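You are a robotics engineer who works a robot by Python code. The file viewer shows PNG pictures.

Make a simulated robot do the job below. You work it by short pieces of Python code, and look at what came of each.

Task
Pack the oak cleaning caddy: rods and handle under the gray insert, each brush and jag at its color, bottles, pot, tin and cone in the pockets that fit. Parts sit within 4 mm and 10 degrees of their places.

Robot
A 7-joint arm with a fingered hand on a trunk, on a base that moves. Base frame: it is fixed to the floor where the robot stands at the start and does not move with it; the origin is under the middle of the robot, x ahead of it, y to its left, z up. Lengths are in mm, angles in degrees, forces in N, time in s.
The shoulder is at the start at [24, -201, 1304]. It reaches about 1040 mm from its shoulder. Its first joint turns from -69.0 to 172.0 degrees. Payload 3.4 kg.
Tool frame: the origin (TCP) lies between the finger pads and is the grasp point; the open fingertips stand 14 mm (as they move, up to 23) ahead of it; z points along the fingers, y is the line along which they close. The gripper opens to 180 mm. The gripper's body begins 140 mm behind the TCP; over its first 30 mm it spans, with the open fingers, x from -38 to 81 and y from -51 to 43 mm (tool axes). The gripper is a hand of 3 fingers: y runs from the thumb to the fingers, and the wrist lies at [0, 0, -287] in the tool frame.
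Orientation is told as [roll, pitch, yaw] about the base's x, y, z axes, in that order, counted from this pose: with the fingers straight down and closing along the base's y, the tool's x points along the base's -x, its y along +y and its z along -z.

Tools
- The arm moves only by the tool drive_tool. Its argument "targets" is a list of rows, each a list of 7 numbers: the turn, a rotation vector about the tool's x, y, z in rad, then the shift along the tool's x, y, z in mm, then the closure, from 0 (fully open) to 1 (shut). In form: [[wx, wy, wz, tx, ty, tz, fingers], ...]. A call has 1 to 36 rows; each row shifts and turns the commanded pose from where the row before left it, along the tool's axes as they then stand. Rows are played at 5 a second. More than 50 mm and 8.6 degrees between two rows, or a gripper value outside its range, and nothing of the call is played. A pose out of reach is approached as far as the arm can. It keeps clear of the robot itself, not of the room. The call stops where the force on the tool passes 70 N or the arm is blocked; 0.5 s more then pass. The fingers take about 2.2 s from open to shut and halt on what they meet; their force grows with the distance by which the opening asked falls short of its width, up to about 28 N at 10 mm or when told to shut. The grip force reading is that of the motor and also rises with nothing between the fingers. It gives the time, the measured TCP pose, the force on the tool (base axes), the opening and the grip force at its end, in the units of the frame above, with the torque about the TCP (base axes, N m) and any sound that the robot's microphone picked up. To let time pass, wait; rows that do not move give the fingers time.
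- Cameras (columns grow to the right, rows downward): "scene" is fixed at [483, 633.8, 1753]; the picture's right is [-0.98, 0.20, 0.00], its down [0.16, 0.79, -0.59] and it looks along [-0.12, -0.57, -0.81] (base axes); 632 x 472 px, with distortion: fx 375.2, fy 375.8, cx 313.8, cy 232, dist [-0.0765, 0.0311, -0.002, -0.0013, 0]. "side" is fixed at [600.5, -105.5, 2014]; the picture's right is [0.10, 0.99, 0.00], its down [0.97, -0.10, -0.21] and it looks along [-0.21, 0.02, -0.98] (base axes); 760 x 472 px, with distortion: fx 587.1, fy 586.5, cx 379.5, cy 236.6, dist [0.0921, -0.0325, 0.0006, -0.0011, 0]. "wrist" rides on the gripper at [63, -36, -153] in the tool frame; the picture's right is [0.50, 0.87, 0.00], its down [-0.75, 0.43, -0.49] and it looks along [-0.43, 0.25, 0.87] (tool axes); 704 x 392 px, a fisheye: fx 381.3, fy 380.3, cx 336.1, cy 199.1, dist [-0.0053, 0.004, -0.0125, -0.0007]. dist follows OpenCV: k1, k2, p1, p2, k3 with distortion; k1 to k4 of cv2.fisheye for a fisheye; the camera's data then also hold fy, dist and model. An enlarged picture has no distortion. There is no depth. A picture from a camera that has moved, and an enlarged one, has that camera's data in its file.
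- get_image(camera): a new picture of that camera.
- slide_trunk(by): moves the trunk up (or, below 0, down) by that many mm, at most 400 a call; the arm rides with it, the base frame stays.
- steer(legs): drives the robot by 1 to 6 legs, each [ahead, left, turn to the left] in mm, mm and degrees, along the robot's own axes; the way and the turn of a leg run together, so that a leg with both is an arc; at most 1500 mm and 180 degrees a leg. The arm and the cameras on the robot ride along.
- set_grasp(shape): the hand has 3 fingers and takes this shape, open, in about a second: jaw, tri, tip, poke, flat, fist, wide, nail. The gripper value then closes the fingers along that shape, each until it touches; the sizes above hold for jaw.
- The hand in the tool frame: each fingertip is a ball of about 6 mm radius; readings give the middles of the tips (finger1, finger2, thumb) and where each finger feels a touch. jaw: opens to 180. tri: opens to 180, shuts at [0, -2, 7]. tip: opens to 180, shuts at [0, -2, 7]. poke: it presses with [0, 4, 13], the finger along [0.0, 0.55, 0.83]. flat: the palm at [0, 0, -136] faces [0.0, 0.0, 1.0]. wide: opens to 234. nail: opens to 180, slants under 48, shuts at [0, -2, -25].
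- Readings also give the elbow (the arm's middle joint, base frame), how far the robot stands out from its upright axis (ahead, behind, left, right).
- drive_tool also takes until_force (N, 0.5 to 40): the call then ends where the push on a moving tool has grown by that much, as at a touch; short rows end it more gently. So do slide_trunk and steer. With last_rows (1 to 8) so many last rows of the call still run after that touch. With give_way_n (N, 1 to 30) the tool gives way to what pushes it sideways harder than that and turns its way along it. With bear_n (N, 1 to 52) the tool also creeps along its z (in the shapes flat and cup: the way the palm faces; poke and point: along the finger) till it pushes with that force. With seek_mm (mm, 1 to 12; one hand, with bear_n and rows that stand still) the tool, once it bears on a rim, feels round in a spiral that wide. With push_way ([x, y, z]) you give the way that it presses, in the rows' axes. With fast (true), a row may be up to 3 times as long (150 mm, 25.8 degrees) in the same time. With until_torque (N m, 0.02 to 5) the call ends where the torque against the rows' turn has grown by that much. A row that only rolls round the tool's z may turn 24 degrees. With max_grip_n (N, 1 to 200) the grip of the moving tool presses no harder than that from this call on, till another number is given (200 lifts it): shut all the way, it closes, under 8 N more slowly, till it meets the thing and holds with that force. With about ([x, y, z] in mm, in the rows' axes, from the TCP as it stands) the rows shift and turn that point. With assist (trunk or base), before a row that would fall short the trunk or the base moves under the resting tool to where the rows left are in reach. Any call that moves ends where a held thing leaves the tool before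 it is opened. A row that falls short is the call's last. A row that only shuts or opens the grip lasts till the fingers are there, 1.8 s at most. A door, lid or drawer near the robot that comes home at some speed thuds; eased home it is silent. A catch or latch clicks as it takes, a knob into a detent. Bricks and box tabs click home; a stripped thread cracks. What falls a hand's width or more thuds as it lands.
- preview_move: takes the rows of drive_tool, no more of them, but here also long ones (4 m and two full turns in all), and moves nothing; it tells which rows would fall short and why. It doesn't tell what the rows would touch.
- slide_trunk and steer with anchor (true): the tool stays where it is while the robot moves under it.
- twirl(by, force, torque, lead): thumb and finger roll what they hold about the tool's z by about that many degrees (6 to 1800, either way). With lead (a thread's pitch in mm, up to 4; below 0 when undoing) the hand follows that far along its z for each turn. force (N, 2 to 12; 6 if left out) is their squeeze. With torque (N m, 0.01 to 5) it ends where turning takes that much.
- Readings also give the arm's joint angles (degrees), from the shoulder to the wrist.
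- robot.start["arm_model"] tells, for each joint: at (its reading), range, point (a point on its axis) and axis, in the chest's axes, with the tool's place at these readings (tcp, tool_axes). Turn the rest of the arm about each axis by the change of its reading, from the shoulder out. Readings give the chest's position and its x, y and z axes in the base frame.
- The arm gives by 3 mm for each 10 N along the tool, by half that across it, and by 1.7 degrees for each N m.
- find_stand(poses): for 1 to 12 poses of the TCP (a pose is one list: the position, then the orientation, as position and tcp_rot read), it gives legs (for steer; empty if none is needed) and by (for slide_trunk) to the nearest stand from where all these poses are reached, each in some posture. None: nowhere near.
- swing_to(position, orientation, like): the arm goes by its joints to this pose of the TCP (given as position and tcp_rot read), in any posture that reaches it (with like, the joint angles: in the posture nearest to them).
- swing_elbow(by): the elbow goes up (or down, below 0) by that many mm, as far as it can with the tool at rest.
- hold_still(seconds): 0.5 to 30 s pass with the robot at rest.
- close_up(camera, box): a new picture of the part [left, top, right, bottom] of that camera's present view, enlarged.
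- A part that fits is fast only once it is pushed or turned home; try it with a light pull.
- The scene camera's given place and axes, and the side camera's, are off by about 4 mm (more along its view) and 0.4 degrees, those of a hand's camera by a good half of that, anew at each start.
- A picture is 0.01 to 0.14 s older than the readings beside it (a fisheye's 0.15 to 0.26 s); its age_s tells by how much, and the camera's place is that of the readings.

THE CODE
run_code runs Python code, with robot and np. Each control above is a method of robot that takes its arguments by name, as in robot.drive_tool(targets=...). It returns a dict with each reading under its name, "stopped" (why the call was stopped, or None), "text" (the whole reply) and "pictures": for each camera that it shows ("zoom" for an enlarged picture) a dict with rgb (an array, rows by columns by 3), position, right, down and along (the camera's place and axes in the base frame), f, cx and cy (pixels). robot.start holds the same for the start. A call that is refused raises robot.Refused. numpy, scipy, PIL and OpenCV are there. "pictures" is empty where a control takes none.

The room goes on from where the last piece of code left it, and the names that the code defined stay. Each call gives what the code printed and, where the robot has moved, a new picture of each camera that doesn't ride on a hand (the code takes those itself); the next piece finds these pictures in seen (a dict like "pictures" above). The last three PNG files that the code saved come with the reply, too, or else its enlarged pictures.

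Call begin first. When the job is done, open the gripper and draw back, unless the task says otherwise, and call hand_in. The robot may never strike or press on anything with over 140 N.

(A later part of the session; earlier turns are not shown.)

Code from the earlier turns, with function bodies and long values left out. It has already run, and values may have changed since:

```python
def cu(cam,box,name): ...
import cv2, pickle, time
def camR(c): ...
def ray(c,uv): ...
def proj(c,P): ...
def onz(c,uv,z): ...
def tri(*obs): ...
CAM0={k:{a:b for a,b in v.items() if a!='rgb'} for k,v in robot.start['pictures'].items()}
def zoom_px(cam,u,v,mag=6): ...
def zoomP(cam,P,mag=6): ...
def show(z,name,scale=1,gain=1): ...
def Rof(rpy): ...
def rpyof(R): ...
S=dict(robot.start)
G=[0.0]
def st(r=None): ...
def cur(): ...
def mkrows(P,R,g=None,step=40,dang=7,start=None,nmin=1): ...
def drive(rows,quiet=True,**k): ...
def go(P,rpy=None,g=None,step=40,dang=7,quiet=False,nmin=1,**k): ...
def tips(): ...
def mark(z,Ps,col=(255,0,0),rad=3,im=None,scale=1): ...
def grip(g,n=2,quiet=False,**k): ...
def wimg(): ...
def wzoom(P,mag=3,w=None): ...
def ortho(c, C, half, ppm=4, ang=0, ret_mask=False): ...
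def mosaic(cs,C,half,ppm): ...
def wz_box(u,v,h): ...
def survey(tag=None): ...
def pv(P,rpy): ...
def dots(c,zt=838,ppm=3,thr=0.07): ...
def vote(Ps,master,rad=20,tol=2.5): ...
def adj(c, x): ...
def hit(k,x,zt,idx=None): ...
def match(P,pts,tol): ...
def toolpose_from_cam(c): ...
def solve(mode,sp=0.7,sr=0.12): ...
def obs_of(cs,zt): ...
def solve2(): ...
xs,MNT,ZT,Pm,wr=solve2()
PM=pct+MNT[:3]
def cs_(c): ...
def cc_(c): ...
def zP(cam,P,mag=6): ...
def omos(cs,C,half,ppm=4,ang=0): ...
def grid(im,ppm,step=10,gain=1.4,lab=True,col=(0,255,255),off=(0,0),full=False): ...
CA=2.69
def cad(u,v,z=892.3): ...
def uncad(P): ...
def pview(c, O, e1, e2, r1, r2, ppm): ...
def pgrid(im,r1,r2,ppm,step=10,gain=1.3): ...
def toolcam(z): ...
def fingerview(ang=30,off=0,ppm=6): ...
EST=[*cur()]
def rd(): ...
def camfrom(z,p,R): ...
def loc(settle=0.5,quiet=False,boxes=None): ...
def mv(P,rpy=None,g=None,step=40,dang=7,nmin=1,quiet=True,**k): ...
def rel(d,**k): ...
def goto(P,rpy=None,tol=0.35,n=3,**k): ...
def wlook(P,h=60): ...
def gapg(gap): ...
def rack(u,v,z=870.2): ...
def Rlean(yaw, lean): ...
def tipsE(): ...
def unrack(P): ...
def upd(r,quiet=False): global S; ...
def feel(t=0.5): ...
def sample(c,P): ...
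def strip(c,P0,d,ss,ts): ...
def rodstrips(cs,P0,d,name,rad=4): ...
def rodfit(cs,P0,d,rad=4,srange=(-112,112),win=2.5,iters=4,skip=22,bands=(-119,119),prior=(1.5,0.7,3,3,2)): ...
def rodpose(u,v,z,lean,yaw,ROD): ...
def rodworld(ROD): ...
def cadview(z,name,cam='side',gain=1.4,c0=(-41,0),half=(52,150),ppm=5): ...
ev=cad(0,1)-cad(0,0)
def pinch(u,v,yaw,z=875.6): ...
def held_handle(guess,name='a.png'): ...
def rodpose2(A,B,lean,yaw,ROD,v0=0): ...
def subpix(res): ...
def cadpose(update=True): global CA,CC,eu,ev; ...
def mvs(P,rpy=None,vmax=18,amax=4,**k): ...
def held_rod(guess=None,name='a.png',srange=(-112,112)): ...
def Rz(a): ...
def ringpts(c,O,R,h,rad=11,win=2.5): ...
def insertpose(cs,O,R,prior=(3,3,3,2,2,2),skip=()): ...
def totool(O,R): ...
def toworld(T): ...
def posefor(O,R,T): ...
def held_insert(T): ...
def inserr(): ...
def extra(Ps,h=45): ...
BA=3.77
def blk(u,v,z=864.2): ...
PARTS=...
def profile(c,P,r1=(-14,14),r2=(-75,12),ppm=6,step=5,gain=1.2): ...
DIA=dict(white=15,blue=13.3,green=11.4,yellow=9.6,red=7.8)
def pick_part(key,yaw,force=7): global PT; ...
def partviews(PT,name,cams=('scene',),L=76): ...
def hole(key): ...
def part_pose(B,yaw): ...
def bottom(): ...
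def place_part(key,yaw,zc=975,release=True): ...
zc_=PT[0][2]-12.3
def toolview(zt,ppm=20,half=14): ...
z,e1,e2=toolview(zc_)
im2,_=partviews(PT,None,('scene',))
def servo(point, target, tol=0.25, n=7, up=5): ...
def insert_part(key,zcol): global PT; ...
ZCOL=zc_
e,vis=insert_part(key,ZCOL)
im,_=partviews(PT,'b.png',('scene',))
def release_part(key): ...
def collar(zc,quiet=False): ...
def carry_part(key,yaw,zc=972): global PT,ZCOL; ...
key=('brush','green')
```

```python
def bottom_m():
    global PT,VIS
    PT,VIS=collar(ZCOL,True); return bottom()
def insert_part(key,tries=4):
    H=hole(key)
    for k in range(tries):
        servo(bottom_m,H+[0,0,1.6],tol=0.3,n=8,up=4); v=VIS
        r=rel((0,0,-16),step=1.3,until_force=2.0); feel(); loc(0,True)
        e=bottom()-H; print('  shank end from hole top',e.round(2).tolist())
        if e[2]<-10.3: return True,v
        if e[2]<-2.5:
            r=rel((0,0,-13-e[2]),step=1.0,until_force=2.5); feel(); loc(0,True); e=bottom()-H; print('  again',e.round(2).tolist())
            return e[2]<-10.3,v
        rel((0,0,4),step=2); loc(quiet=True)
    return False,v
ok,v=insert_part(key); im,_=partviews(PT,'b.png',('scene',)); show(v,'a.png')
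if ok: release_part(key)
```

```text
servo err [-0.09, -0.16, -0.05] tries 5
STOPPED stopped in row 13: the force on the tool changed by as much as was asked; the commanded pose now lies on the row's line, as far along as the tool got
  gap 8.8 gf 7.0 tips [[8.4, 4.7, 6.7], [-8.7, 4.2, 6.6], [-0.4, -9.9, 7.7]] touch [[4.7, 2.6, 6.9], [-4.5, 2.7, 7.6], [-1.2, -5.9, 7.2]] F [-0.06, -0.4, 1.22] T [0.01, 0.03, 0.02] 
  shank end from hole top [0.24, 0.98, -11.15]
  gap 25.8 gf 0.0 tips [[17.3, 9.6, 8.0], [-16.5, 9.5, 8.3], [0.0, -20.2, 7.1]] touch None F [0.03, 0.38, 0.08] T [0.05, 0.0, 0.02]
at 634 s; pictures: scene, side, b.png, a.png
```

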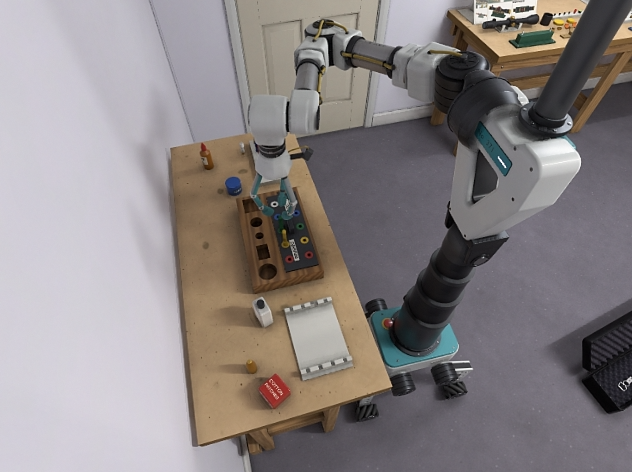

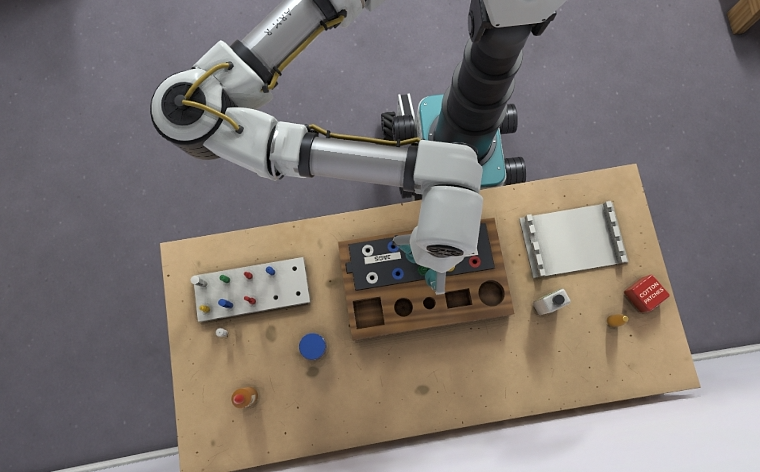

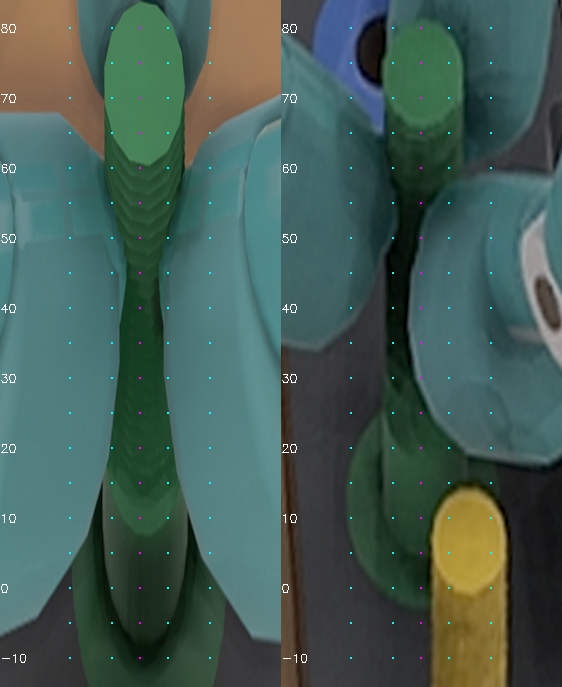

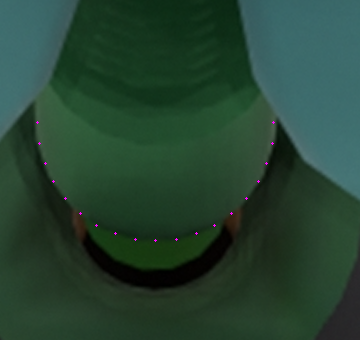

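```python
def do_part(key,ypick,yplace,tag='a'):
    print('==',key)
    if not pick_part(key,ypick): print('pick stopped'); return False
    if not S['touch'] or any(t is None for t in S['touch']): print('not three touches'); return False
    v=carry_part(key,yplace)
    if v is None: print('lift stopped'); return False
    ok,v2=insert_part(key); im,_=partviews(PT,None,('scene',)); v=np.hstack([v,v2])
    im=cv2.resize(im,(int(im.shape[1]*340/im.shape[0]),340)); show(np.hstack([v[:,360:],im]),tag+'.png')
    if ok: release_part(key)
    return ok
print(do_part(('brush','red'),BA-30,CA-30))
```

```text
== ('brush', 'red')
at [463.69, -339.29, 921.09] [0.17, 0.16, -26.3] err 0.48 mm 0.24 deg tries 4
  gap 6.0 gf 6.8 tips [[5.5, 4.0, 7.2], [-7.2, 3.8, 6.7], [0.7, -8.6, 6.9]] touch [[3.0, 1.7, 6.3], [-3.6, 2.4, 7.3], [-0.8, -3.3, 7.1]] F [-0.2, -0.14, -0.12] T [-0.01, -0.01, 0.02] 
  gap 6.0 gf 7.1 tips [[5.5, 4.0, 7.2], [-7.2, 3.8, 6.7], [0.7, -8.6, 6.9]] touch [[3.0, 1.5, 7.7], [-3.8, 2.0, 8.1], [-1.7, -4.0, 6.4]] F [-0.07, 0.44, -0.26] T [-0.01, -0.03, 0.0] 
  collar offset -1.30 -0.55 score 7.7
  collar offset -1.55 -0.80 score 5.9
  collar offset -1.65 -0.80 score 6.1
  servo err [-0.01, 0.2, -0.09] tries 4
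  collar offset -1.70 -0.80 score 7.2
  err [-0.01, 0.14, 1.11]
  servo err [-0.1, 0.28, -0.19] tries 7
STOPPED stopped in row 13: the force on the tool changed by as much as was asked; the commanded pose now lies on the row's line, as far along as the tool got
  gap 5.7 gf 5.6 tips [[6.2, 4.3, 7.9], [-8.6, 4.1, 7.4], [-0.2, -7.5, 5.8]] touch [[2.9, 2.1, 6.1], [-4.0, 2.7, 6.7], [0.3, -2.0, 6.1]] F [0.22, -0.14, 0.68] T [0.02, 0.01, -0.01] 
  shank end from hole top [-0.07, 0.59, -11.08]
  gap 21.4 gf 0.0 tips [[15.1, 9.1, 7.8], [-16.5, 9.1, 7.0], [0.8, -17.6, 7.9]] touch None F [-0.07, -0.37, -0.03] T [0.0, 0.01, 0.0] 
True
at 691 s; pictures: scene, side, a.png
```

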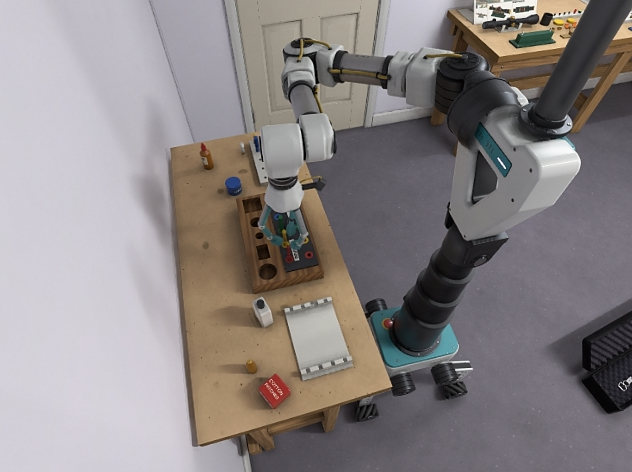

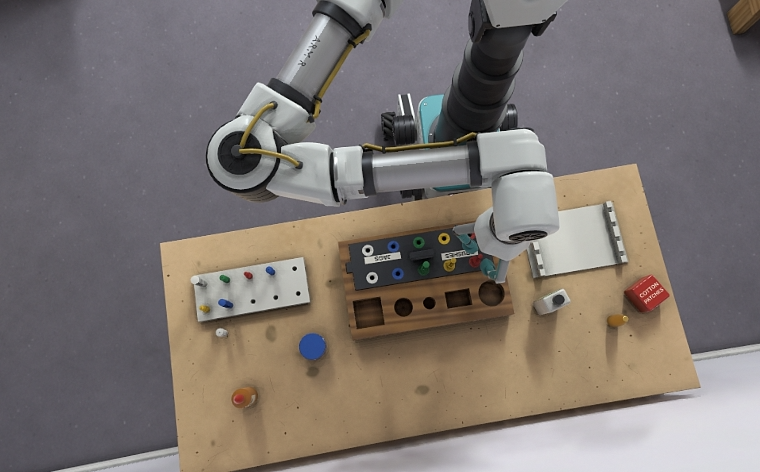

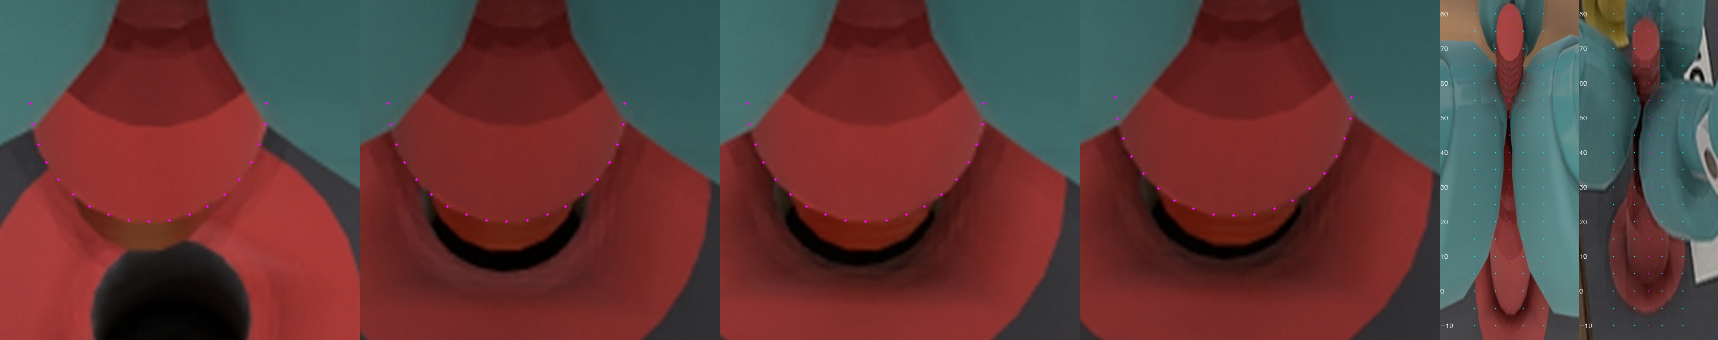

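```python
ok=do_part(('brush','blue'),BA-30,CA-30,'a'); print(ok)
if ok: ok=do_part(('brush','white'),BA+30,CA-30,'b'); print(ok)
```

```text
== ('brush', 'blue')
at [466.13, -383.95, 920.07] [0.12, -0.21, -25.94] err 1.09 mm 0.37 deg tries 4
  gap 9.2 gf 7.0 tips [[10.0, 6.4, 7.5], [-8.6, 6.0, 6.5], [-0.8, -9.3, 6.8]] touch [[6.2, 5.5, 6.6], [-5.9, 4.8, 6.2], [0.4, -4.4, 6.2]] F [-0.05, -0.01, 0.0] T [0.01, -0.04, 0.0] 
  gap 9.4 gf 6.9 tips [[10.1, 6.9, 6.7], [-10.4, 6.3, 6.6], [0.0, -8.7, 7.2]] touch [[6.1, 6.8, 7.0], [-5.6, 6.0, 6.7], [-0.1, -4.3, 6.9]] F [0.19, 0.14, -0.26] T [-0.01, -0.01, -0.02] 
  collar offset 0.95 -0.35 score 7.7
  collar offset 2.00 -1.00 score 5.8
  collar offset 2.50 -1.25 score 6.6
  servo err [-0.19, 0.08, -0.12] tries 3
  collar offset 1.95 -1.00 score 7.4
  err [-0.49, -0.61, 1.06]
  servo err [-0.41, -0.17, -0.66] tries 7
STOPPED stopped in row 13: the force on the tool changed by as much as was asked; the commanded pose now lies on the row's line, as far along as the tool got
  gap 9.5 gf 7.2 tips [[10.0, 6.6, 7.2], [-8.9, 6.4, 7.0], [0.3, -9.1, 7.2]] touch [[5.3, 6.0, 7.2], [-6.3, 4.6, 7.0], [0.2, -4.7, 7.3]] F [-0.19, 0.3, 1.22] T [0.0, 0.0, -0.01] 
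  shank end from hole top [0.64, 0.39, -11.3]
  gap 29.3 gf 0.1 tips [[17.4, 10.5, 6.5], [-17.8, 10.1, 7.1], [0.2, -19.9, 6.9]] touch None F [0.29, -0.06, 0.04] T [-0.01, -0.01, -0.01] 
True
== ('brush', 'white')
at [419.26, -430.19, 921.0] [-0.02, 0.1, 33.71] err 0.32 mm 0.12 deg tries 4
  gap 11.5 gf 6.8 tips [[9.9, 6.2, 7.2], [-10.7, 6.6, 7.3], [0.6, -10.4, 7.0]] touch [[6.2, 5.2, 6.0], [-7.7, 6.8, 7.6], [-1.3, -6.1, 6.4]] F [0.0, -0.1, -0.26] T [-0.02, 0.01, -0.02] 
  gap 11.0 gf 7.1 tips [[9.9, 6.2, 7.2], [-10.7, 6.6, 7.3], [0.6, -10.4, 7.0]] touch [[6.1, 5.3, 7.1], [-7.4, 6.8, 7.0], [-1.8, -6.1, 6.5]] F [0.25, 0.14, 0.03] T [-0.01, 0.0, 0.02] 
  collar offset -0.25 -0.60 score 7.6
  collar offset 0.75 -1.25 score 5.8
  collar offset 0.20 -1.20 score 6.7
  servo err [0.12, 0.02, 0.89] tries 5
  collar offset 0.25 -1.05 score 7.5
  err [-0.07, 0.08, 2.09]
  servo err [0.18, 0.24, -0.9] tries 3
STOPPED stopped in row 13: the force on the tool changed by as much as was asked; the commanded pose now lies on the row's line, as far along as the tool got
  gap 13.0 gf 6.5 tips [[10.2, 5.8, 7.4], [-10.7, 6.6, 7.3], [0.7, -10.0, 6.1]] touch [[6.5, 4.9, 6.1], [-7.8, 5.5, 7.2], [-1.3, -5.3, 7.8]] F [-0.26, 0.2, 1.21] T [-0.02, -0.05, -0.01] 
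  shank end from hole top [-0.37, -0.03, -11.5]
  gap 29.4 gf 0.0 tips [[19.0, 11.1, 7.9], [-18.3, 10.7, 7.0], [-0.3, -21.4, 6.9]] touch None F [0.57, -0.48, 0.23] T [-0.01, -0.04, 0.0] 
True
at 794 s; pictures: scene, side, a.png, b.png
```

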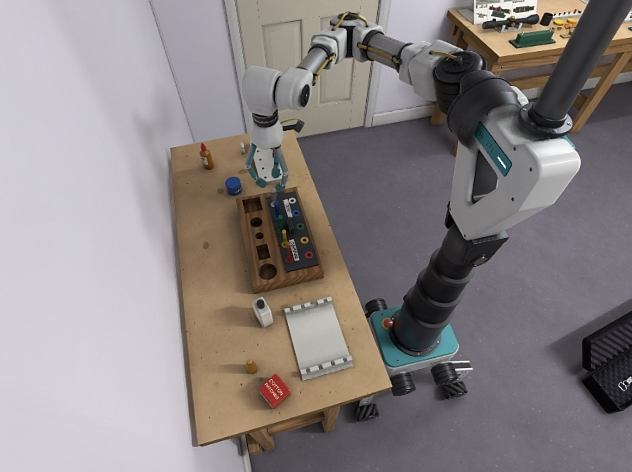

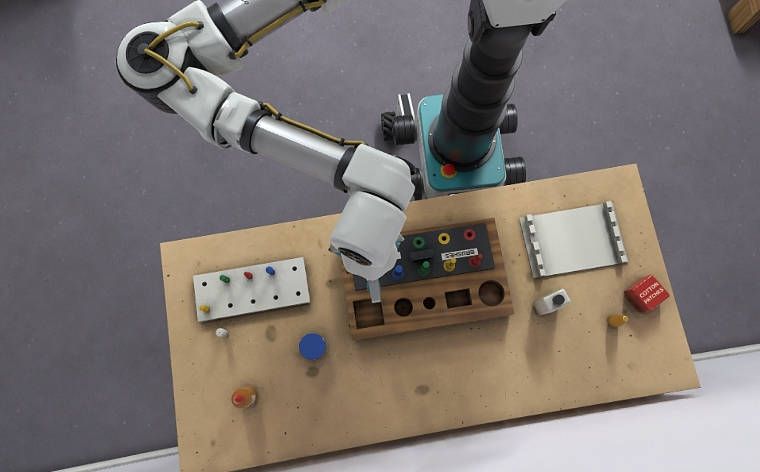

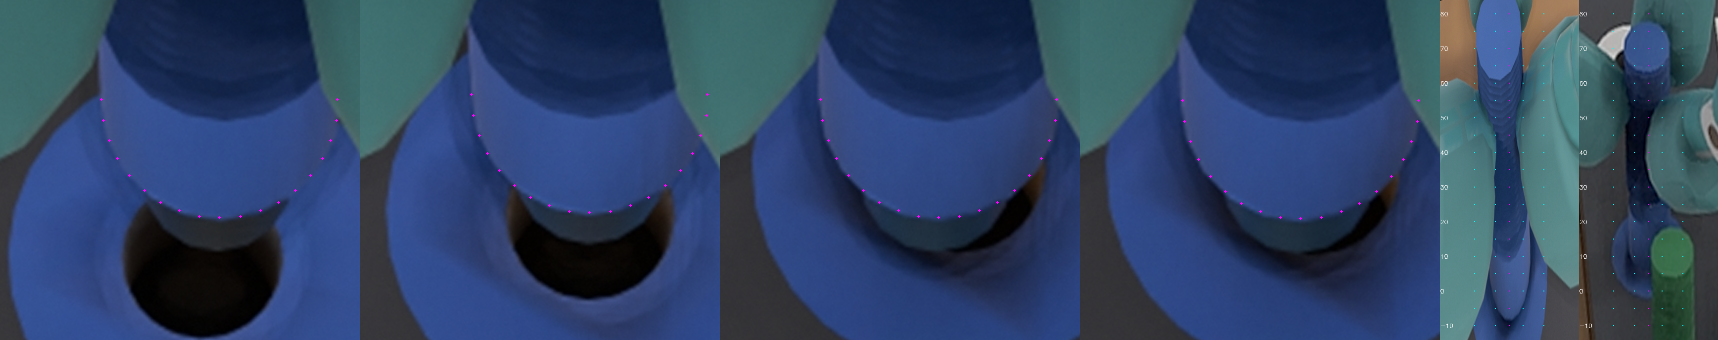

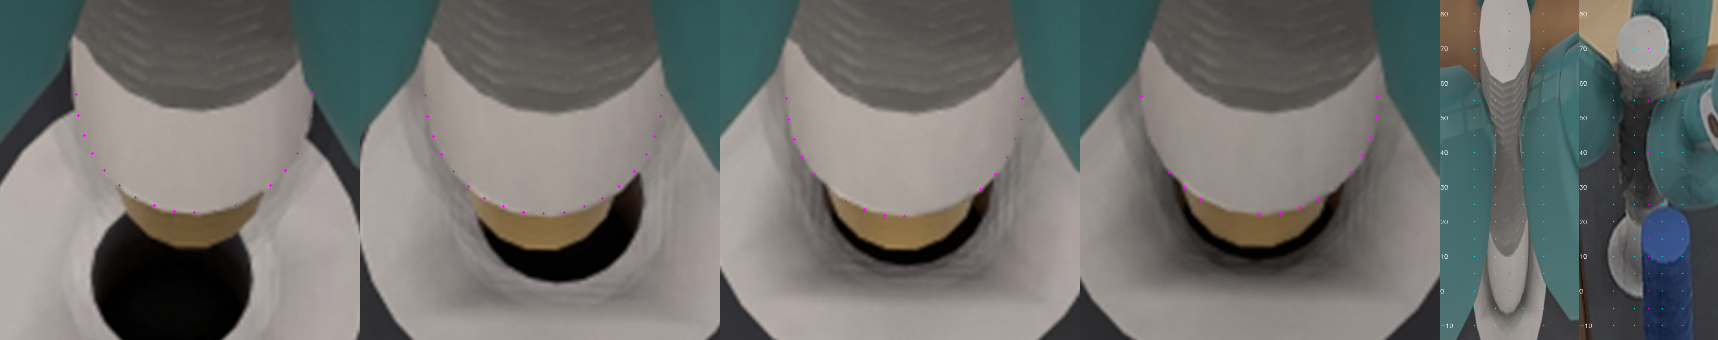

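```python
def pick_part(key,yaw,force=7):
    kind,col=key; P=PARTS[key].copy(); z0=864.2 if P[2]>860 else ZT+9.1
    h=50 if kind=='brush' else 34; top=z0+(63 if kind=='brush' else 46.5); zg=z0+h+6.8
    grip(gapg(DIA[col]+17),3,True)
    mv([P[0],P[1],max(EST[0][2],990)],(0,0,yaw),step=45,dang=8); mv([P[0],P[1],top+22],(0,0,yaw),step=30); loc(quiet=True)
    r=mv([P[0],P[1],zg+2],(0,0,yaw),step=5,until_force=2.5)
    if r['stopped']: return False
    loc(quiet=True); servo(lambda:EST[0]+EST[1][:,2]*7,np.array([P[0],P[1],zg-7]),tol=0.4,n=5,up=3)
    grip(gapg(DIA[col]+6),3,True,max_grip_n=force); grip(1.0,5,True); feel(1); loc(0,True)
    global PT; PT=(EST[1].T@(np.array([P[0],P[1],z0-10.2])-EST[0]),EST[1].T@np.array([0,0,1.]))
    return True
key=('jag','blue')
if pick_part(key,BA+30):
    v=carry_part(key,CA+30); show(v,'a.png'); im,_=partviews(PT,'b.png',('scene',),L=58)
```

```text
servo err [-0.17, -0.06, -0.0] tries 3
  gap 10.1 gf 7.4 tips [[8.9, 5.3, 7.5], [-10.1, 6.3, 6.6], [0.2, -8.3, 6.1]] touch [[4.9, 4.0, 7.6], [-7.6, 4.8, 7.3], [-1.1, -4.2, 7.4]] F [0.0, 0.1, 0.19] T [0.02, 0.02, 0.02] 
  gap 10.0 gf 7.0 tips [[9.0, 5.9, 6.9], [-10.1, 6.3, 6.6], [0.2, -8.3, 6.1]] touch [[4.6, 5.1, 6.7], [-7.1, 5.2, 6.7], [-0.7, -4.5, 7.1]] F [-0.03, -0.02, 0.2] T [0.0, -0.03, 0.03] 
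  collar offset 0.55 -1.05 score 5.7
  collar offset 0.95 -1.60 score 5.0
  collar offset 0.95 -1.65 score 5.3
  servo err [0.21, 0.08, -0.66] tries 4
  collar offset 1.00 -1.70 score 5.3
  err [0.18, 0.18, 0.54]
at 827 s; pictures: scene, side, a.png, b.png
```

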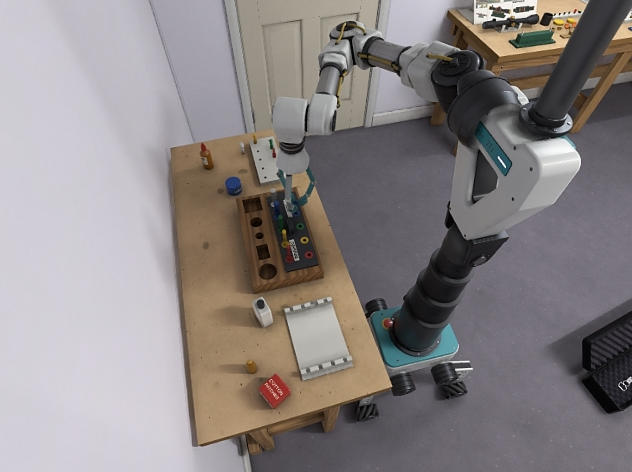

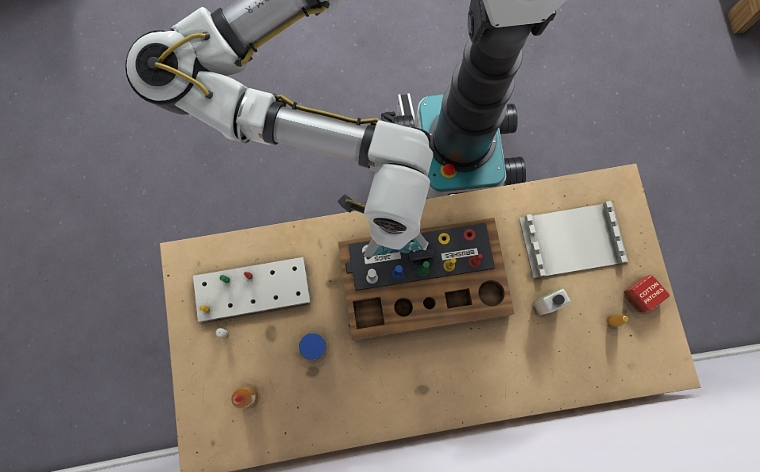

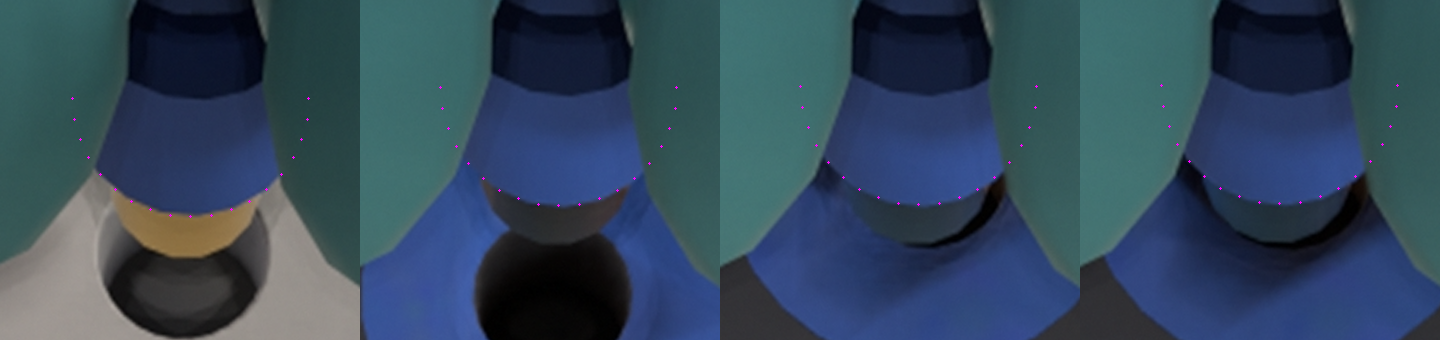

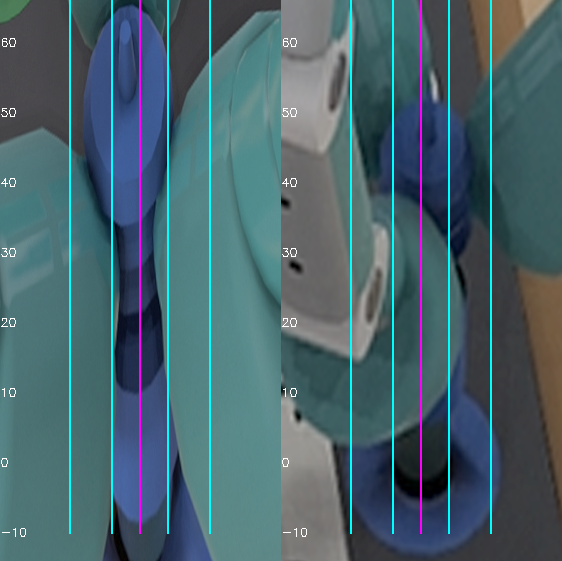

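```python
def gripcentre():
    T=np.array(S['fingertips'])[:,:2]; Aa=2*(T[1:]-T[0]); b=(T[1:]**2).sum(1)-(T[0]**2).sum(); return np.r_[np.linalg.solve(Aa,b),7.]
_collar=collar
def collar(zc,quiet=False):
    (B,d),vis=_collar(zc,quiet); C=B+11.3*d; d=gripcentre()-C; d/=np.linalg.norm(d); return (C-11.3*d,d),vis
ok,v=insert_part(key); im,_=partviews(PT,'b.png',('scene',)); show(v,'a.png')
if ok: release_part(key)
```

```text
servo err [2.2, 2.92, 0.0] tries 7
STOPPED stopped in row 5: the force on the tool changed by as much as was asked; the commanded pose now lies on the row's line, as far along as the tool got
  gap 9.2 gf 7.0 tips [[8.9, 5.7, 6.5], [-10.1, 6.6, 7.4], [0.2, -8.3, 6.1]] touch [[4.9, 5.0, 6.9], [-7.1, 5.1, 7.0], [-0.5, -3.7, 6.7]] F [-0.26, -0.17, 0.71] T [0.03, -0.01, -0.02] 
  shank end from hole top [1.79, 3.3, -0.37]
  servo err [1.87, 2.69, -0.63] tries 7
STOPPED stopped in row 4: the force on the tool changed by as much as was asked; the commanded pose now lies on the row's line, as far along as the tool got
  gap 9.2 gf 7.1 tips [[8.9, 5.7, 6.5], [-10.1, 6.6, 7.4], [0.2, -8.3, 6.1]] touch [[5.0, 4.7, 6.5], [-6.6, 4.7, 6.6], [-1.5, -4.0, 6.5]] F [-0.25, -0.42, 0.87] T [0.01, -0.01, -0.02] 
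  shank end from hole top [1.94, 2.96, -0.39]
  servo err [-0.04, 0.0, 0.61] tries 6
STOPPED stopped in row 13: the force on the tool changed by as much as was asked; the commanded pose now lies on the row's line, as far along as the tool got
  gap 9.8 gf 7.3 tips [[8.9, 5.7, 6.5], [-10.7, 5.4, 7.6], [0.2, -8.3, 6.1]] touch [[5.0, 5.0, 7.3], [-6.6, 4.6, 7.6], [-0.9, -4.9, 6.6]] F [0.17, 0.21, 1.13] T [0.04, 0.02, -0.04] 
  shank end from hole top [-0.17, 0.63, -11.41]
  gap 26.2 gf 0.1 tips [[18.4, 10.6, 7.1], [-18.5, 10.2, 7.7], [-0.2, -20.0, 7.3]] touch None F [0.1, 0.07, -0.28] T [-0.01, 0.01, -0.01]
at 880 s; pictures: scene, side, b.png, a.png
```

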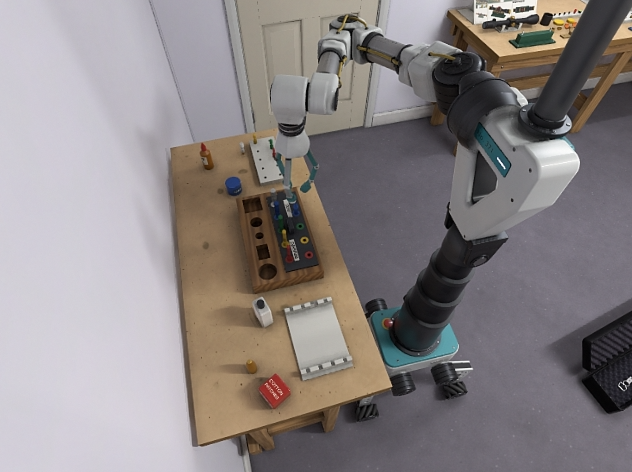

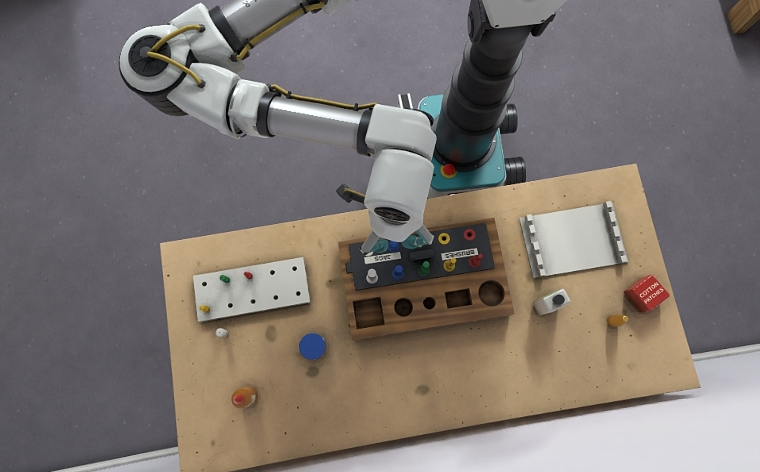

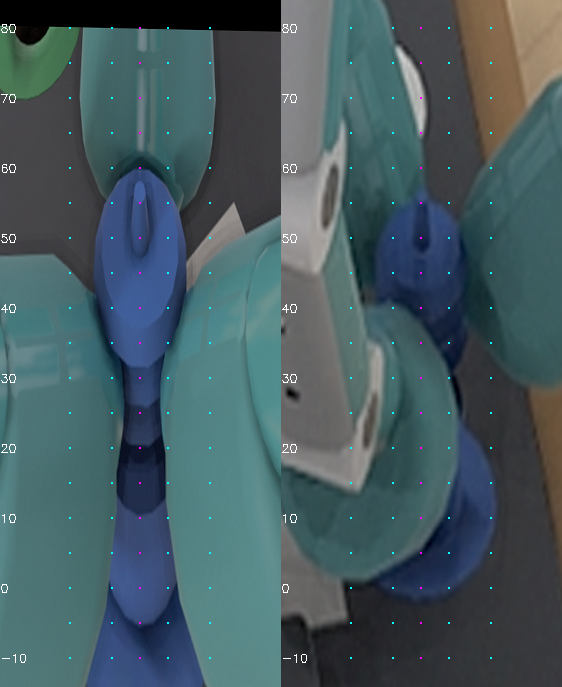

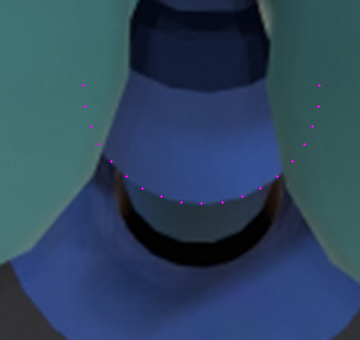

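```python
PREV=[None]
def collar(zc,quiet=False):
    z,e1,e2=toolview(zc); ppm=20; im=pview(z,[0,0,zc],e1,e2,(-14,14),(-14,14),ppm); f=cv2.GaussianBlur(im.astype(np.float32),(0,0),1.5)
    g0=gripcentre(); c0,w=((g0@e1,g0@e2),2.2) if PREV[0] is None else (PREV[0],1.3)
    th=np.radians(np.arange(-72,73,3)); cs=np.arange(-w,w+.01,0.05); Aa,Bb=np.meshgrid(cs+c0[0],cs+c0[1]); sc=np.zeros_like(Aa)
    for t in th:
        g=lambda r:cv2.remap(f,((Aa+r*np.sin(t)+14)*ppm).astype(np.float32),((Bb+r*np.cos(t)+14)*ppm).astype(np.float32),cv2.INTER_LINEAR)
        i_,o_=g(5.9-0.2),g(5.9+0.2); tl=lambda q:(q[...,1]>q[...,0]*1.3)&(np.abs(q[...,1]-q[...,2])<0.12*q[...,1])
        sc+=np.sqrt(np.minimum(np.linalg.norm(i_-o_,axis=2),60))*~tl(i_)*~tl(o_)*(i_.max(2)>30)
    i,j=np.unravel_index(sc.argmax(),sc.shape); a,b=Aa[i,j],Bb[i,j]; PREV[0]=(a,b)
    vis=im.copy()
    for t in np.radians(np.arange(-90,91,10)): cv2.circle(vis,(int((a+5.9*np.sin(t)+14)*ppm),int((b+5.9*np.cos(t)+14)*ppm)),1,(255,0,255),-1)
    C=np.array([0,0,zc])+a*e1+b*e2; d=g0-C; d/=np.linalg.norm(d)
    if not quiet: print('  collar offset %.2f %.2f score %.1f'%(a,b,sc.max()/len(th)))
    return (C-11.3*d,d),vis[160:500,100:460]
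def insert_part(key,tries=4):
    H=hole(key)
    for k in range(tries):
        e=servo(bottom_m,H+[0,0,1.6],tol=0.3,n=8,up=4); v=VIS
        if np.linalg.norm(e[:2])>0.7: continue
        r=rel((0,0,-16),step=1.3,until_force=2.0); feel(); loc(0,True)
        e=bottom()-H; print('  shank end from hole top',e.round(2).tolist())
        if e[2]<-10.3: return True,v
        if e[2]<-2.5:
            r=rel((0,0,-13-e[2]),step=1.0,until_force=2.5); feel(); loc(0,True); e=bottom()-H; print('  again',e.round(2).tolist())
            return e[2]<-10.3,v
        rel((0,0,4),step=2); loc(quiet=True)
    return False,v
_do=do_part
def do_part(*a): PREV[0]=None; return _do(*a)
ok=do_part(('jag','red'),BA+30,CA+30,'a'); print(ok)
if ok: ok=do_part(('jag','green'),BA+30,CA+30,'b'); print(ok)
```

```text
== ('jag', 'red')
  servo err [-0.15, -0.06, 0.5] tries 4
  gap 5.0 gf 6.8 tips [[5.7, 3.0, 7.1], [-8.1, 5.5, 6.8], [-0.3, -7.9, 6.8]] touch [[1.3, 1.6, 6.9], [-5.6, 2.0, 7.3], [-0.4, -4.1, 7.7]] F [-0.34, -0.03, -0.04] T [-0.02, -0.01, 0.01] 
  gap 6.1 gf 4.9 tips [[4.6, 4.0, 6.6], [-8.8, 3.9, 6.2], [-0.3, -7.9, 6.8]] touch [[1.4, 2.6, 6.7], [-4.9, 2.5, 6.7], [-1.2, -4.1, 7.0]] F [0.12, -0.11, -0.09] T [0.0, 0.02, -0.03] 
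  collar offset -0.46 -1.37 score 4.7
  collar offset -1.61 -1.82 score 3.6
  collar offset -1.61 -1.72 score 3.3
  servo err [-0.13, -0.1, -0.51] tries 2
  collar offset -0.81 -2.02 score 3.3
  err [-1.21, 1.09, 0.7]
  servo err [-2.59, -0.3, 0.47] tries 7
  servo err [-0.15, 0.73, 0.47] tries 7
  servo err [-0.42, -2.02, -0.01] tries 7
  servo err [0.07, -0.18, 0.58] tries 7
STOPPED stopped in row 13: the force on the tool changed by as much as was asked; the commanded pose now lies on the row's line, as far along as the tool got
  gap 6.0 gf 5.4 tips [[6.1, 2.5, 7.5], [-7.5, 3.6, 5.9], [0.4, -7.9, 8.0]] touch [[2.1, 1.6, 6.7], [-4.8, 2.1, 6.9], [-1.7, -3.7, 6.8]] F [-0.48, 0.4, 1.36] T [0.0, -0.01, 0.02] 
  shank end from hole top [0.24, -0.98, -11.05]
  gap 23.3 gf 0.0 tips [[14.9, 9.3, 6.5], [-15.5, 9.5, 6.9], [0.7, -18.3, 6.9]] touch None F [-0.17, -0.17, 0.02] T [-0.06, -0.02, 0.01] 
True
== ('jag', 'green')
  servo err [-0.15, 0.18, 0.15] tries 2
  gap 9.6 gf 7.2 tips [[6.2, 4.4, 6.6], [-10.4, 5.5, 6.7], [-0.2, -9.5, 7.0]] touch [[3.7, 4.0, 6.9], [-6.7, 3.6, 7.0], [-0.7, -4.8, 7.3]] F [-0.11, -0.03, -0.18] T [0.01, -0.01, -0.05] 
  gap 8.2 gf 7.4 tips [[6.3, 4.7, 6.8], [-10.4, 5.5, 6.7], [-0.2, -9.5, 7.0]] touch [[2.6, 3.1, 6.7], [-6.4, 3.0, 7.1], [-1.3, -4.9, 7.3]] F [-0.18, 0.13, -0.19] T [-0.01, 0.03, 0.02] 
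  collar offset 0.01 -0.94 score 4.8
  collar offset -0.24 -1.44 score 4.1
  collar offset -0.24 -1.44 score 3.7
  servo err [-0.21, -0.27, 0.31] tries 6
  collar offset -0.44 -1.89 score 3.6
  err [0.25, 0.15, 1.51]
  servo err [0.13, -0.16, 0.12] tries 3
STOPPED stopped in row 13: the force on the tool changed by as much as was asked; the commanded pose now lies on the row's line, as far along as the tool got
  gap 11.1 gf 7.1 tips [[7.0, 3.7, 6.0], [-9.8, 6.0, 5.9], [0.7, -8.9, 6.2]] touch [[3.6, 2.6, 6.1], [-7.1, 3.4, 6.3], [-1.2, -5.4, 6.1]] F [-0.41, 0.04, 0.96] T [0.02, 0.0, 0.0] 
  shank end from hole top [-0.21, 0.6, -11.55]
  gap 24.6 gf 0.0 tips [[16.8, 10.1, 8.1], [-17.0, 9.5, 8.5], [-0.2, -18.9, 7.9]] touch None F [-0.07, 0.13, 0.39] T [-0.02, 0.01, 0.01] 
True
at 1029 s; pictures: scene, side, a.png, b.png
```

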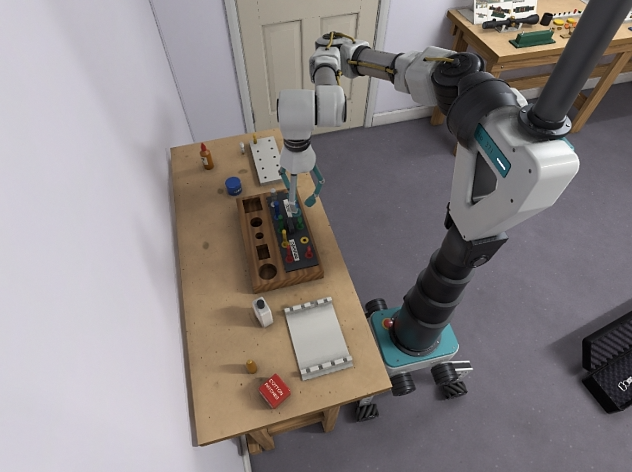

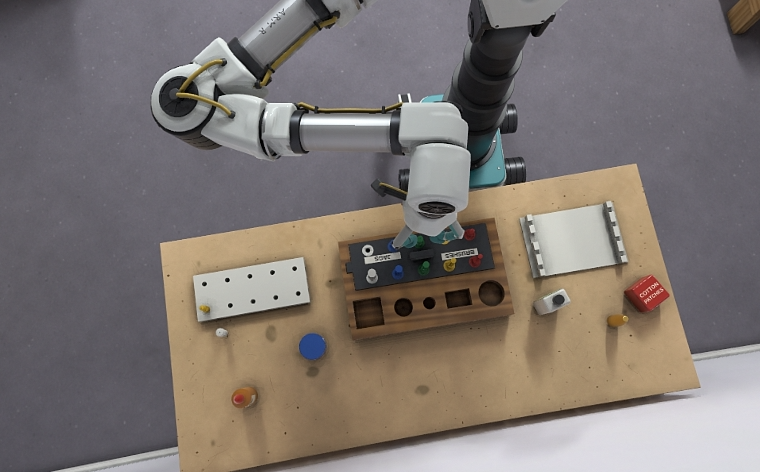

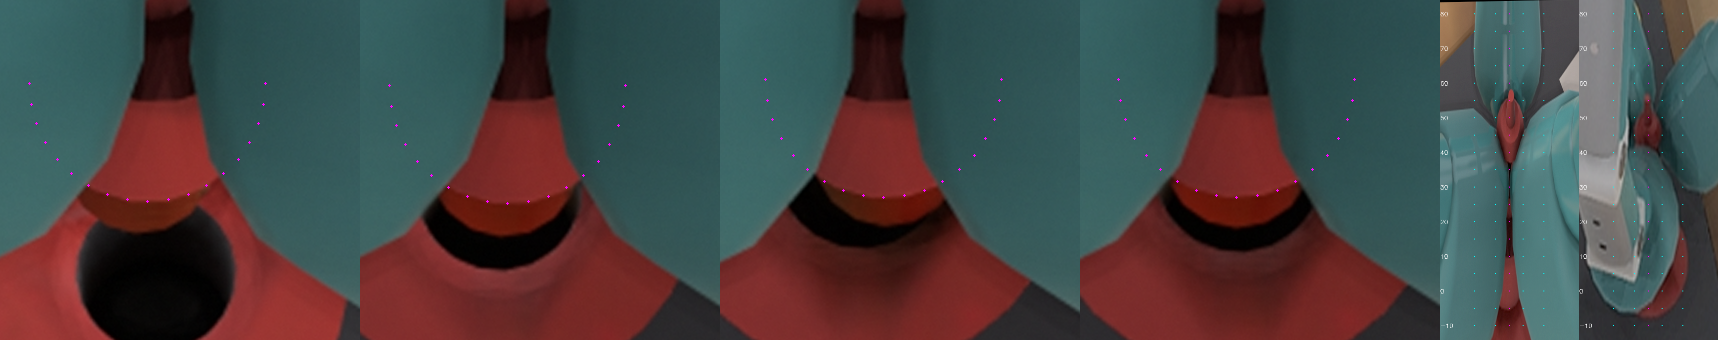

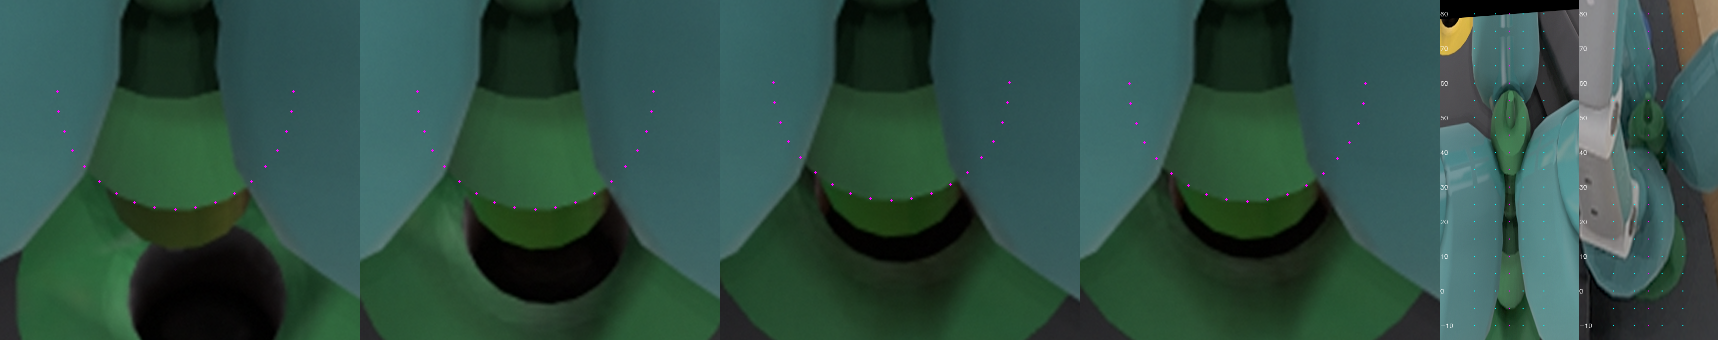

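```python
ok=do_part(('jag','yellow'),BA+30,CA+30,'a'); print(ok)
if ok:
    grip(gapg(70),3,True); P=PARTS['jag','white']; cs=[]
    mv((470,-380,1000),(0,0,33)); mv(P+[-30,-50,130],(0,0,33)); loc(); cs.append(wlook(P+[0,0,30],40))
    mv(P+[-60,30,130],(0,0,-57)); loc(); cs.append(wlook(P+[0,0,30],40))
    show(np.hstack([profile(c,P,ppm=10,r2=(-70,16)) for c in cs]+[grid(ortho(c,P+[0,0,56],(43,14),10),10,5,gain=1) for c in cs]),'b.png'); print([c['position'] for c in cs])
```

```text
== ('jag', 'yellow')
  servo err [0.02, -0.08, 0.32] tries 1
  gap 6.9 gf 6.8 tips [[8.1, 4.7, 6.7], [-7.4, 5.0, 6.6], [-0.2, -8.7, 7.1]] touch [[4.4, 2.0, 7.3], [-4.1, 2.8, 7.3], [0.2, -4.0, 6.4]] F [-0.08, 0.05, 0.04] T [0.02, 0.0, -0.01] 
  gap 6.5 gf 7.2 tips [[8.0, 5.4, 6.7], [-7.6, 5.7, 7.0], [-0.2, -8.7, 7.1]] touch [[4.6, 3.2, 7.2], [-4.0, 3.5, 6.9], [-0.3, -4.0, 7.3]] F [0.05, 0.14, -0.11] T [-0.02, 0.03, 0.02] 
  collar offset -0.56 2.03 score 5.1
  collar offset -1.51 1.68 score 4.7
  collar offset -0.46 1.23 score 4.5
  servo err [-0.02, 0.01, -0.41] tries 1
  collar offset -0.26 -0.07 score 4.5
  err [0.61, 1.68, 0.81]
  servo err [0.33, -0.52, 0.45] tries 7
STOPPED stopped in row 13: the force on the tool changed by as much as was asked; the commanded pose now lies on the row's line, as far along as the tool got
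  gap 9.0 gf 6.4 tips [[8.5, 5.1, 6.2], [-7.7, 5.1, 7.0], [-0.1, -8.4, 5.8]] touch [[3.5, 2.2, 6.1], [-4.3, 3.3, 7.0], [0.1, -4.5, 6.6]] F [-0.03, -0.31, 0.81] T [-0.01, -0.01, 0.01] 
  shank end from hole top [0.02, -0.61, -11.23]
  gap 24.0 gf 0.1 tips [[17.0, 9.3, 7.0], [-15.3, 9.5, 7.8], [-0.1, -19.5, 8.2]] touch None F [0.18, 0.2, 0.22] T [-0.01, 0.0, 0.02] 
True
loc [486.8, -445.4, 977.26] [0.14, -0.14, 33.14] dots 26 rms 0.06 corr [-0.11, 0.93, 0.28]
loc [459.04, -364.13, 979.1] [-0.16, -0.18, -57.14] dots 22 rms 0.07 corr [-0.2, -0.15, 0.28]
[array([ 451.9, -509.4, 1132.4]), array([ 395.8, -328.3, 1134.4])]
at 1089 s; pictures: scene, side, a.png, b.png
```

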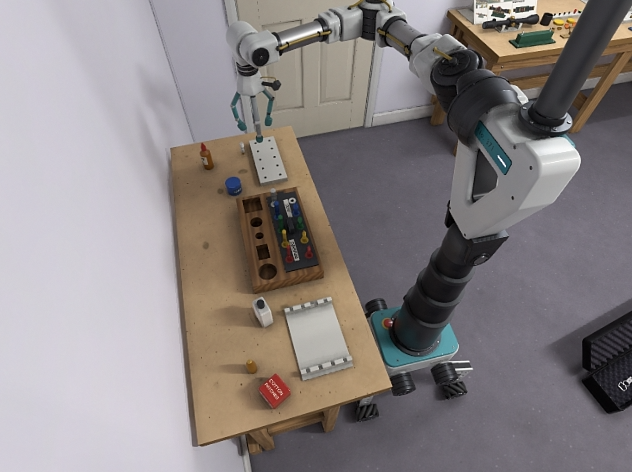

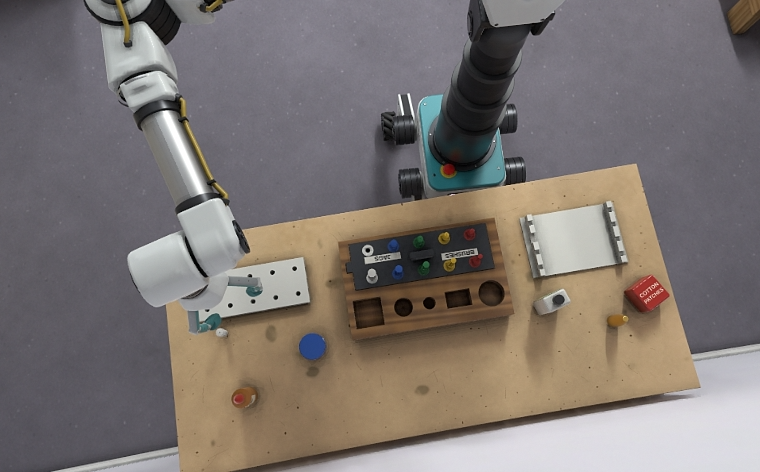

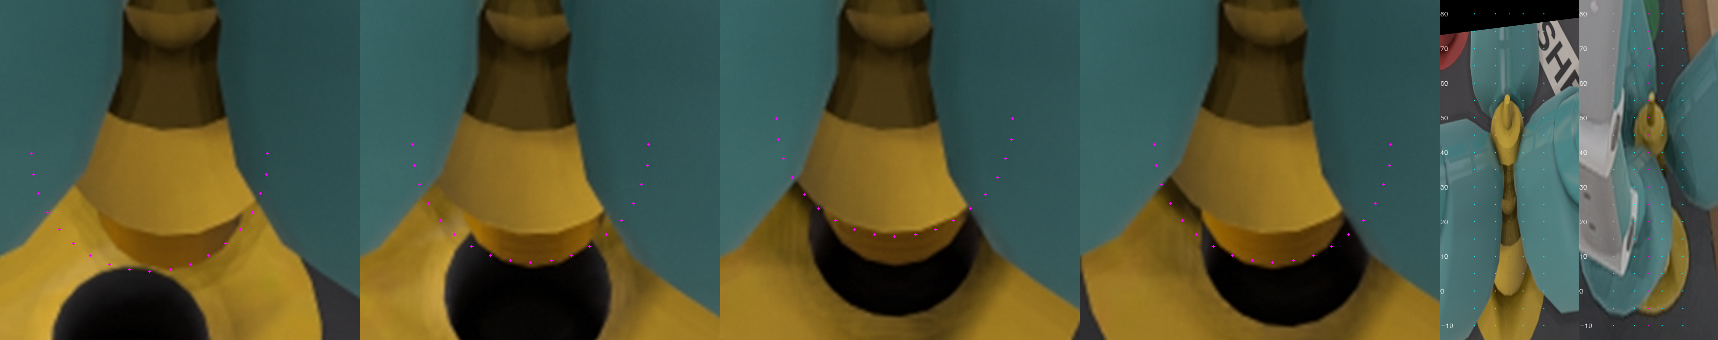

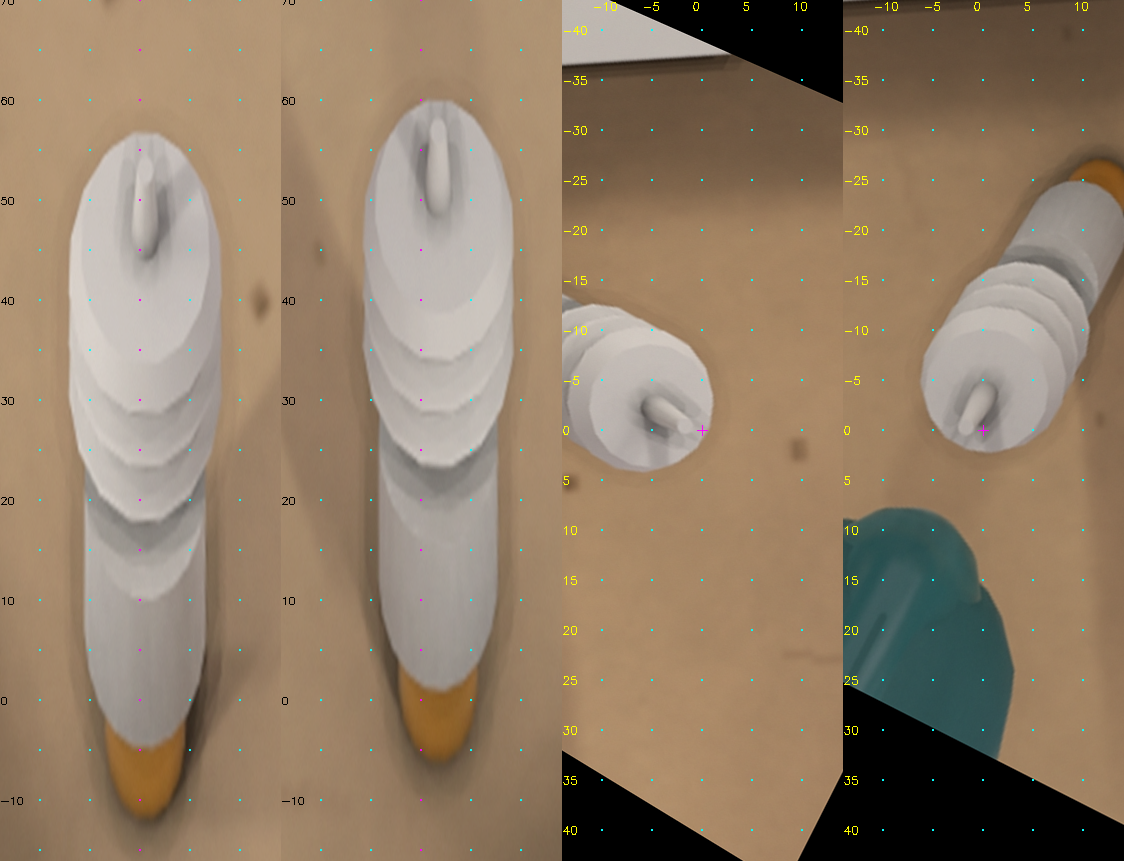

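```python
PARTS['jag','white']=np.array([517.8,-397.0,ZT]); key=('jag','white'); PREV[0]=None
mv(EST[0]+[0,0,15],(0,0,33))
if pick_part(key,CA+30) and S['touch'] and all(t is not None for t in S['touch']):
    v=carry_part(key,CA+30); show(v,'a.png')
```

```text
servo err [-0.29, -0.02, -0.31] tries 1
  gap 10.5 gf 6.8 tips [[11.2, 7.2, 7.5], [-10.1, 6.0, 7.4], [0.5, -10.4, 7.2]] touch [[6.3, 4.9, 6.5], [-6.0, 3.9, 7.2], [0.4, -6.2, 5.9]] F [0.14, 0.0, -0.11] T [0.04, 0.01, 0.02] 
  gap 11.7 gf 6.6 tips [[9.3, 7.5, 6.6], [-10.1, 4.8, 7.1], [0.5, -10.4, 7.2]] touch [[6.4, 4.9, 6.4], [-7.1, 2.7, 7.3], [-0.9, -6.5, 7.1]] F [0.28, 0.47, -0.31] T [-0.02, 0.01, -0.01] 
  collar offset 0.76 -0.72 score 7.0
  collar offset 0.76 -0.82 score 6.7
  collar offset 0.71 -0.87 score 6.8
  servo err [0.11, -0.14, -0.19] tries 4
  collar offset 0.71 -0.97 score 6.9
  err [0.14, -0.12, 1.0]
at 1121 s; pictures: scene, side, a.png
```

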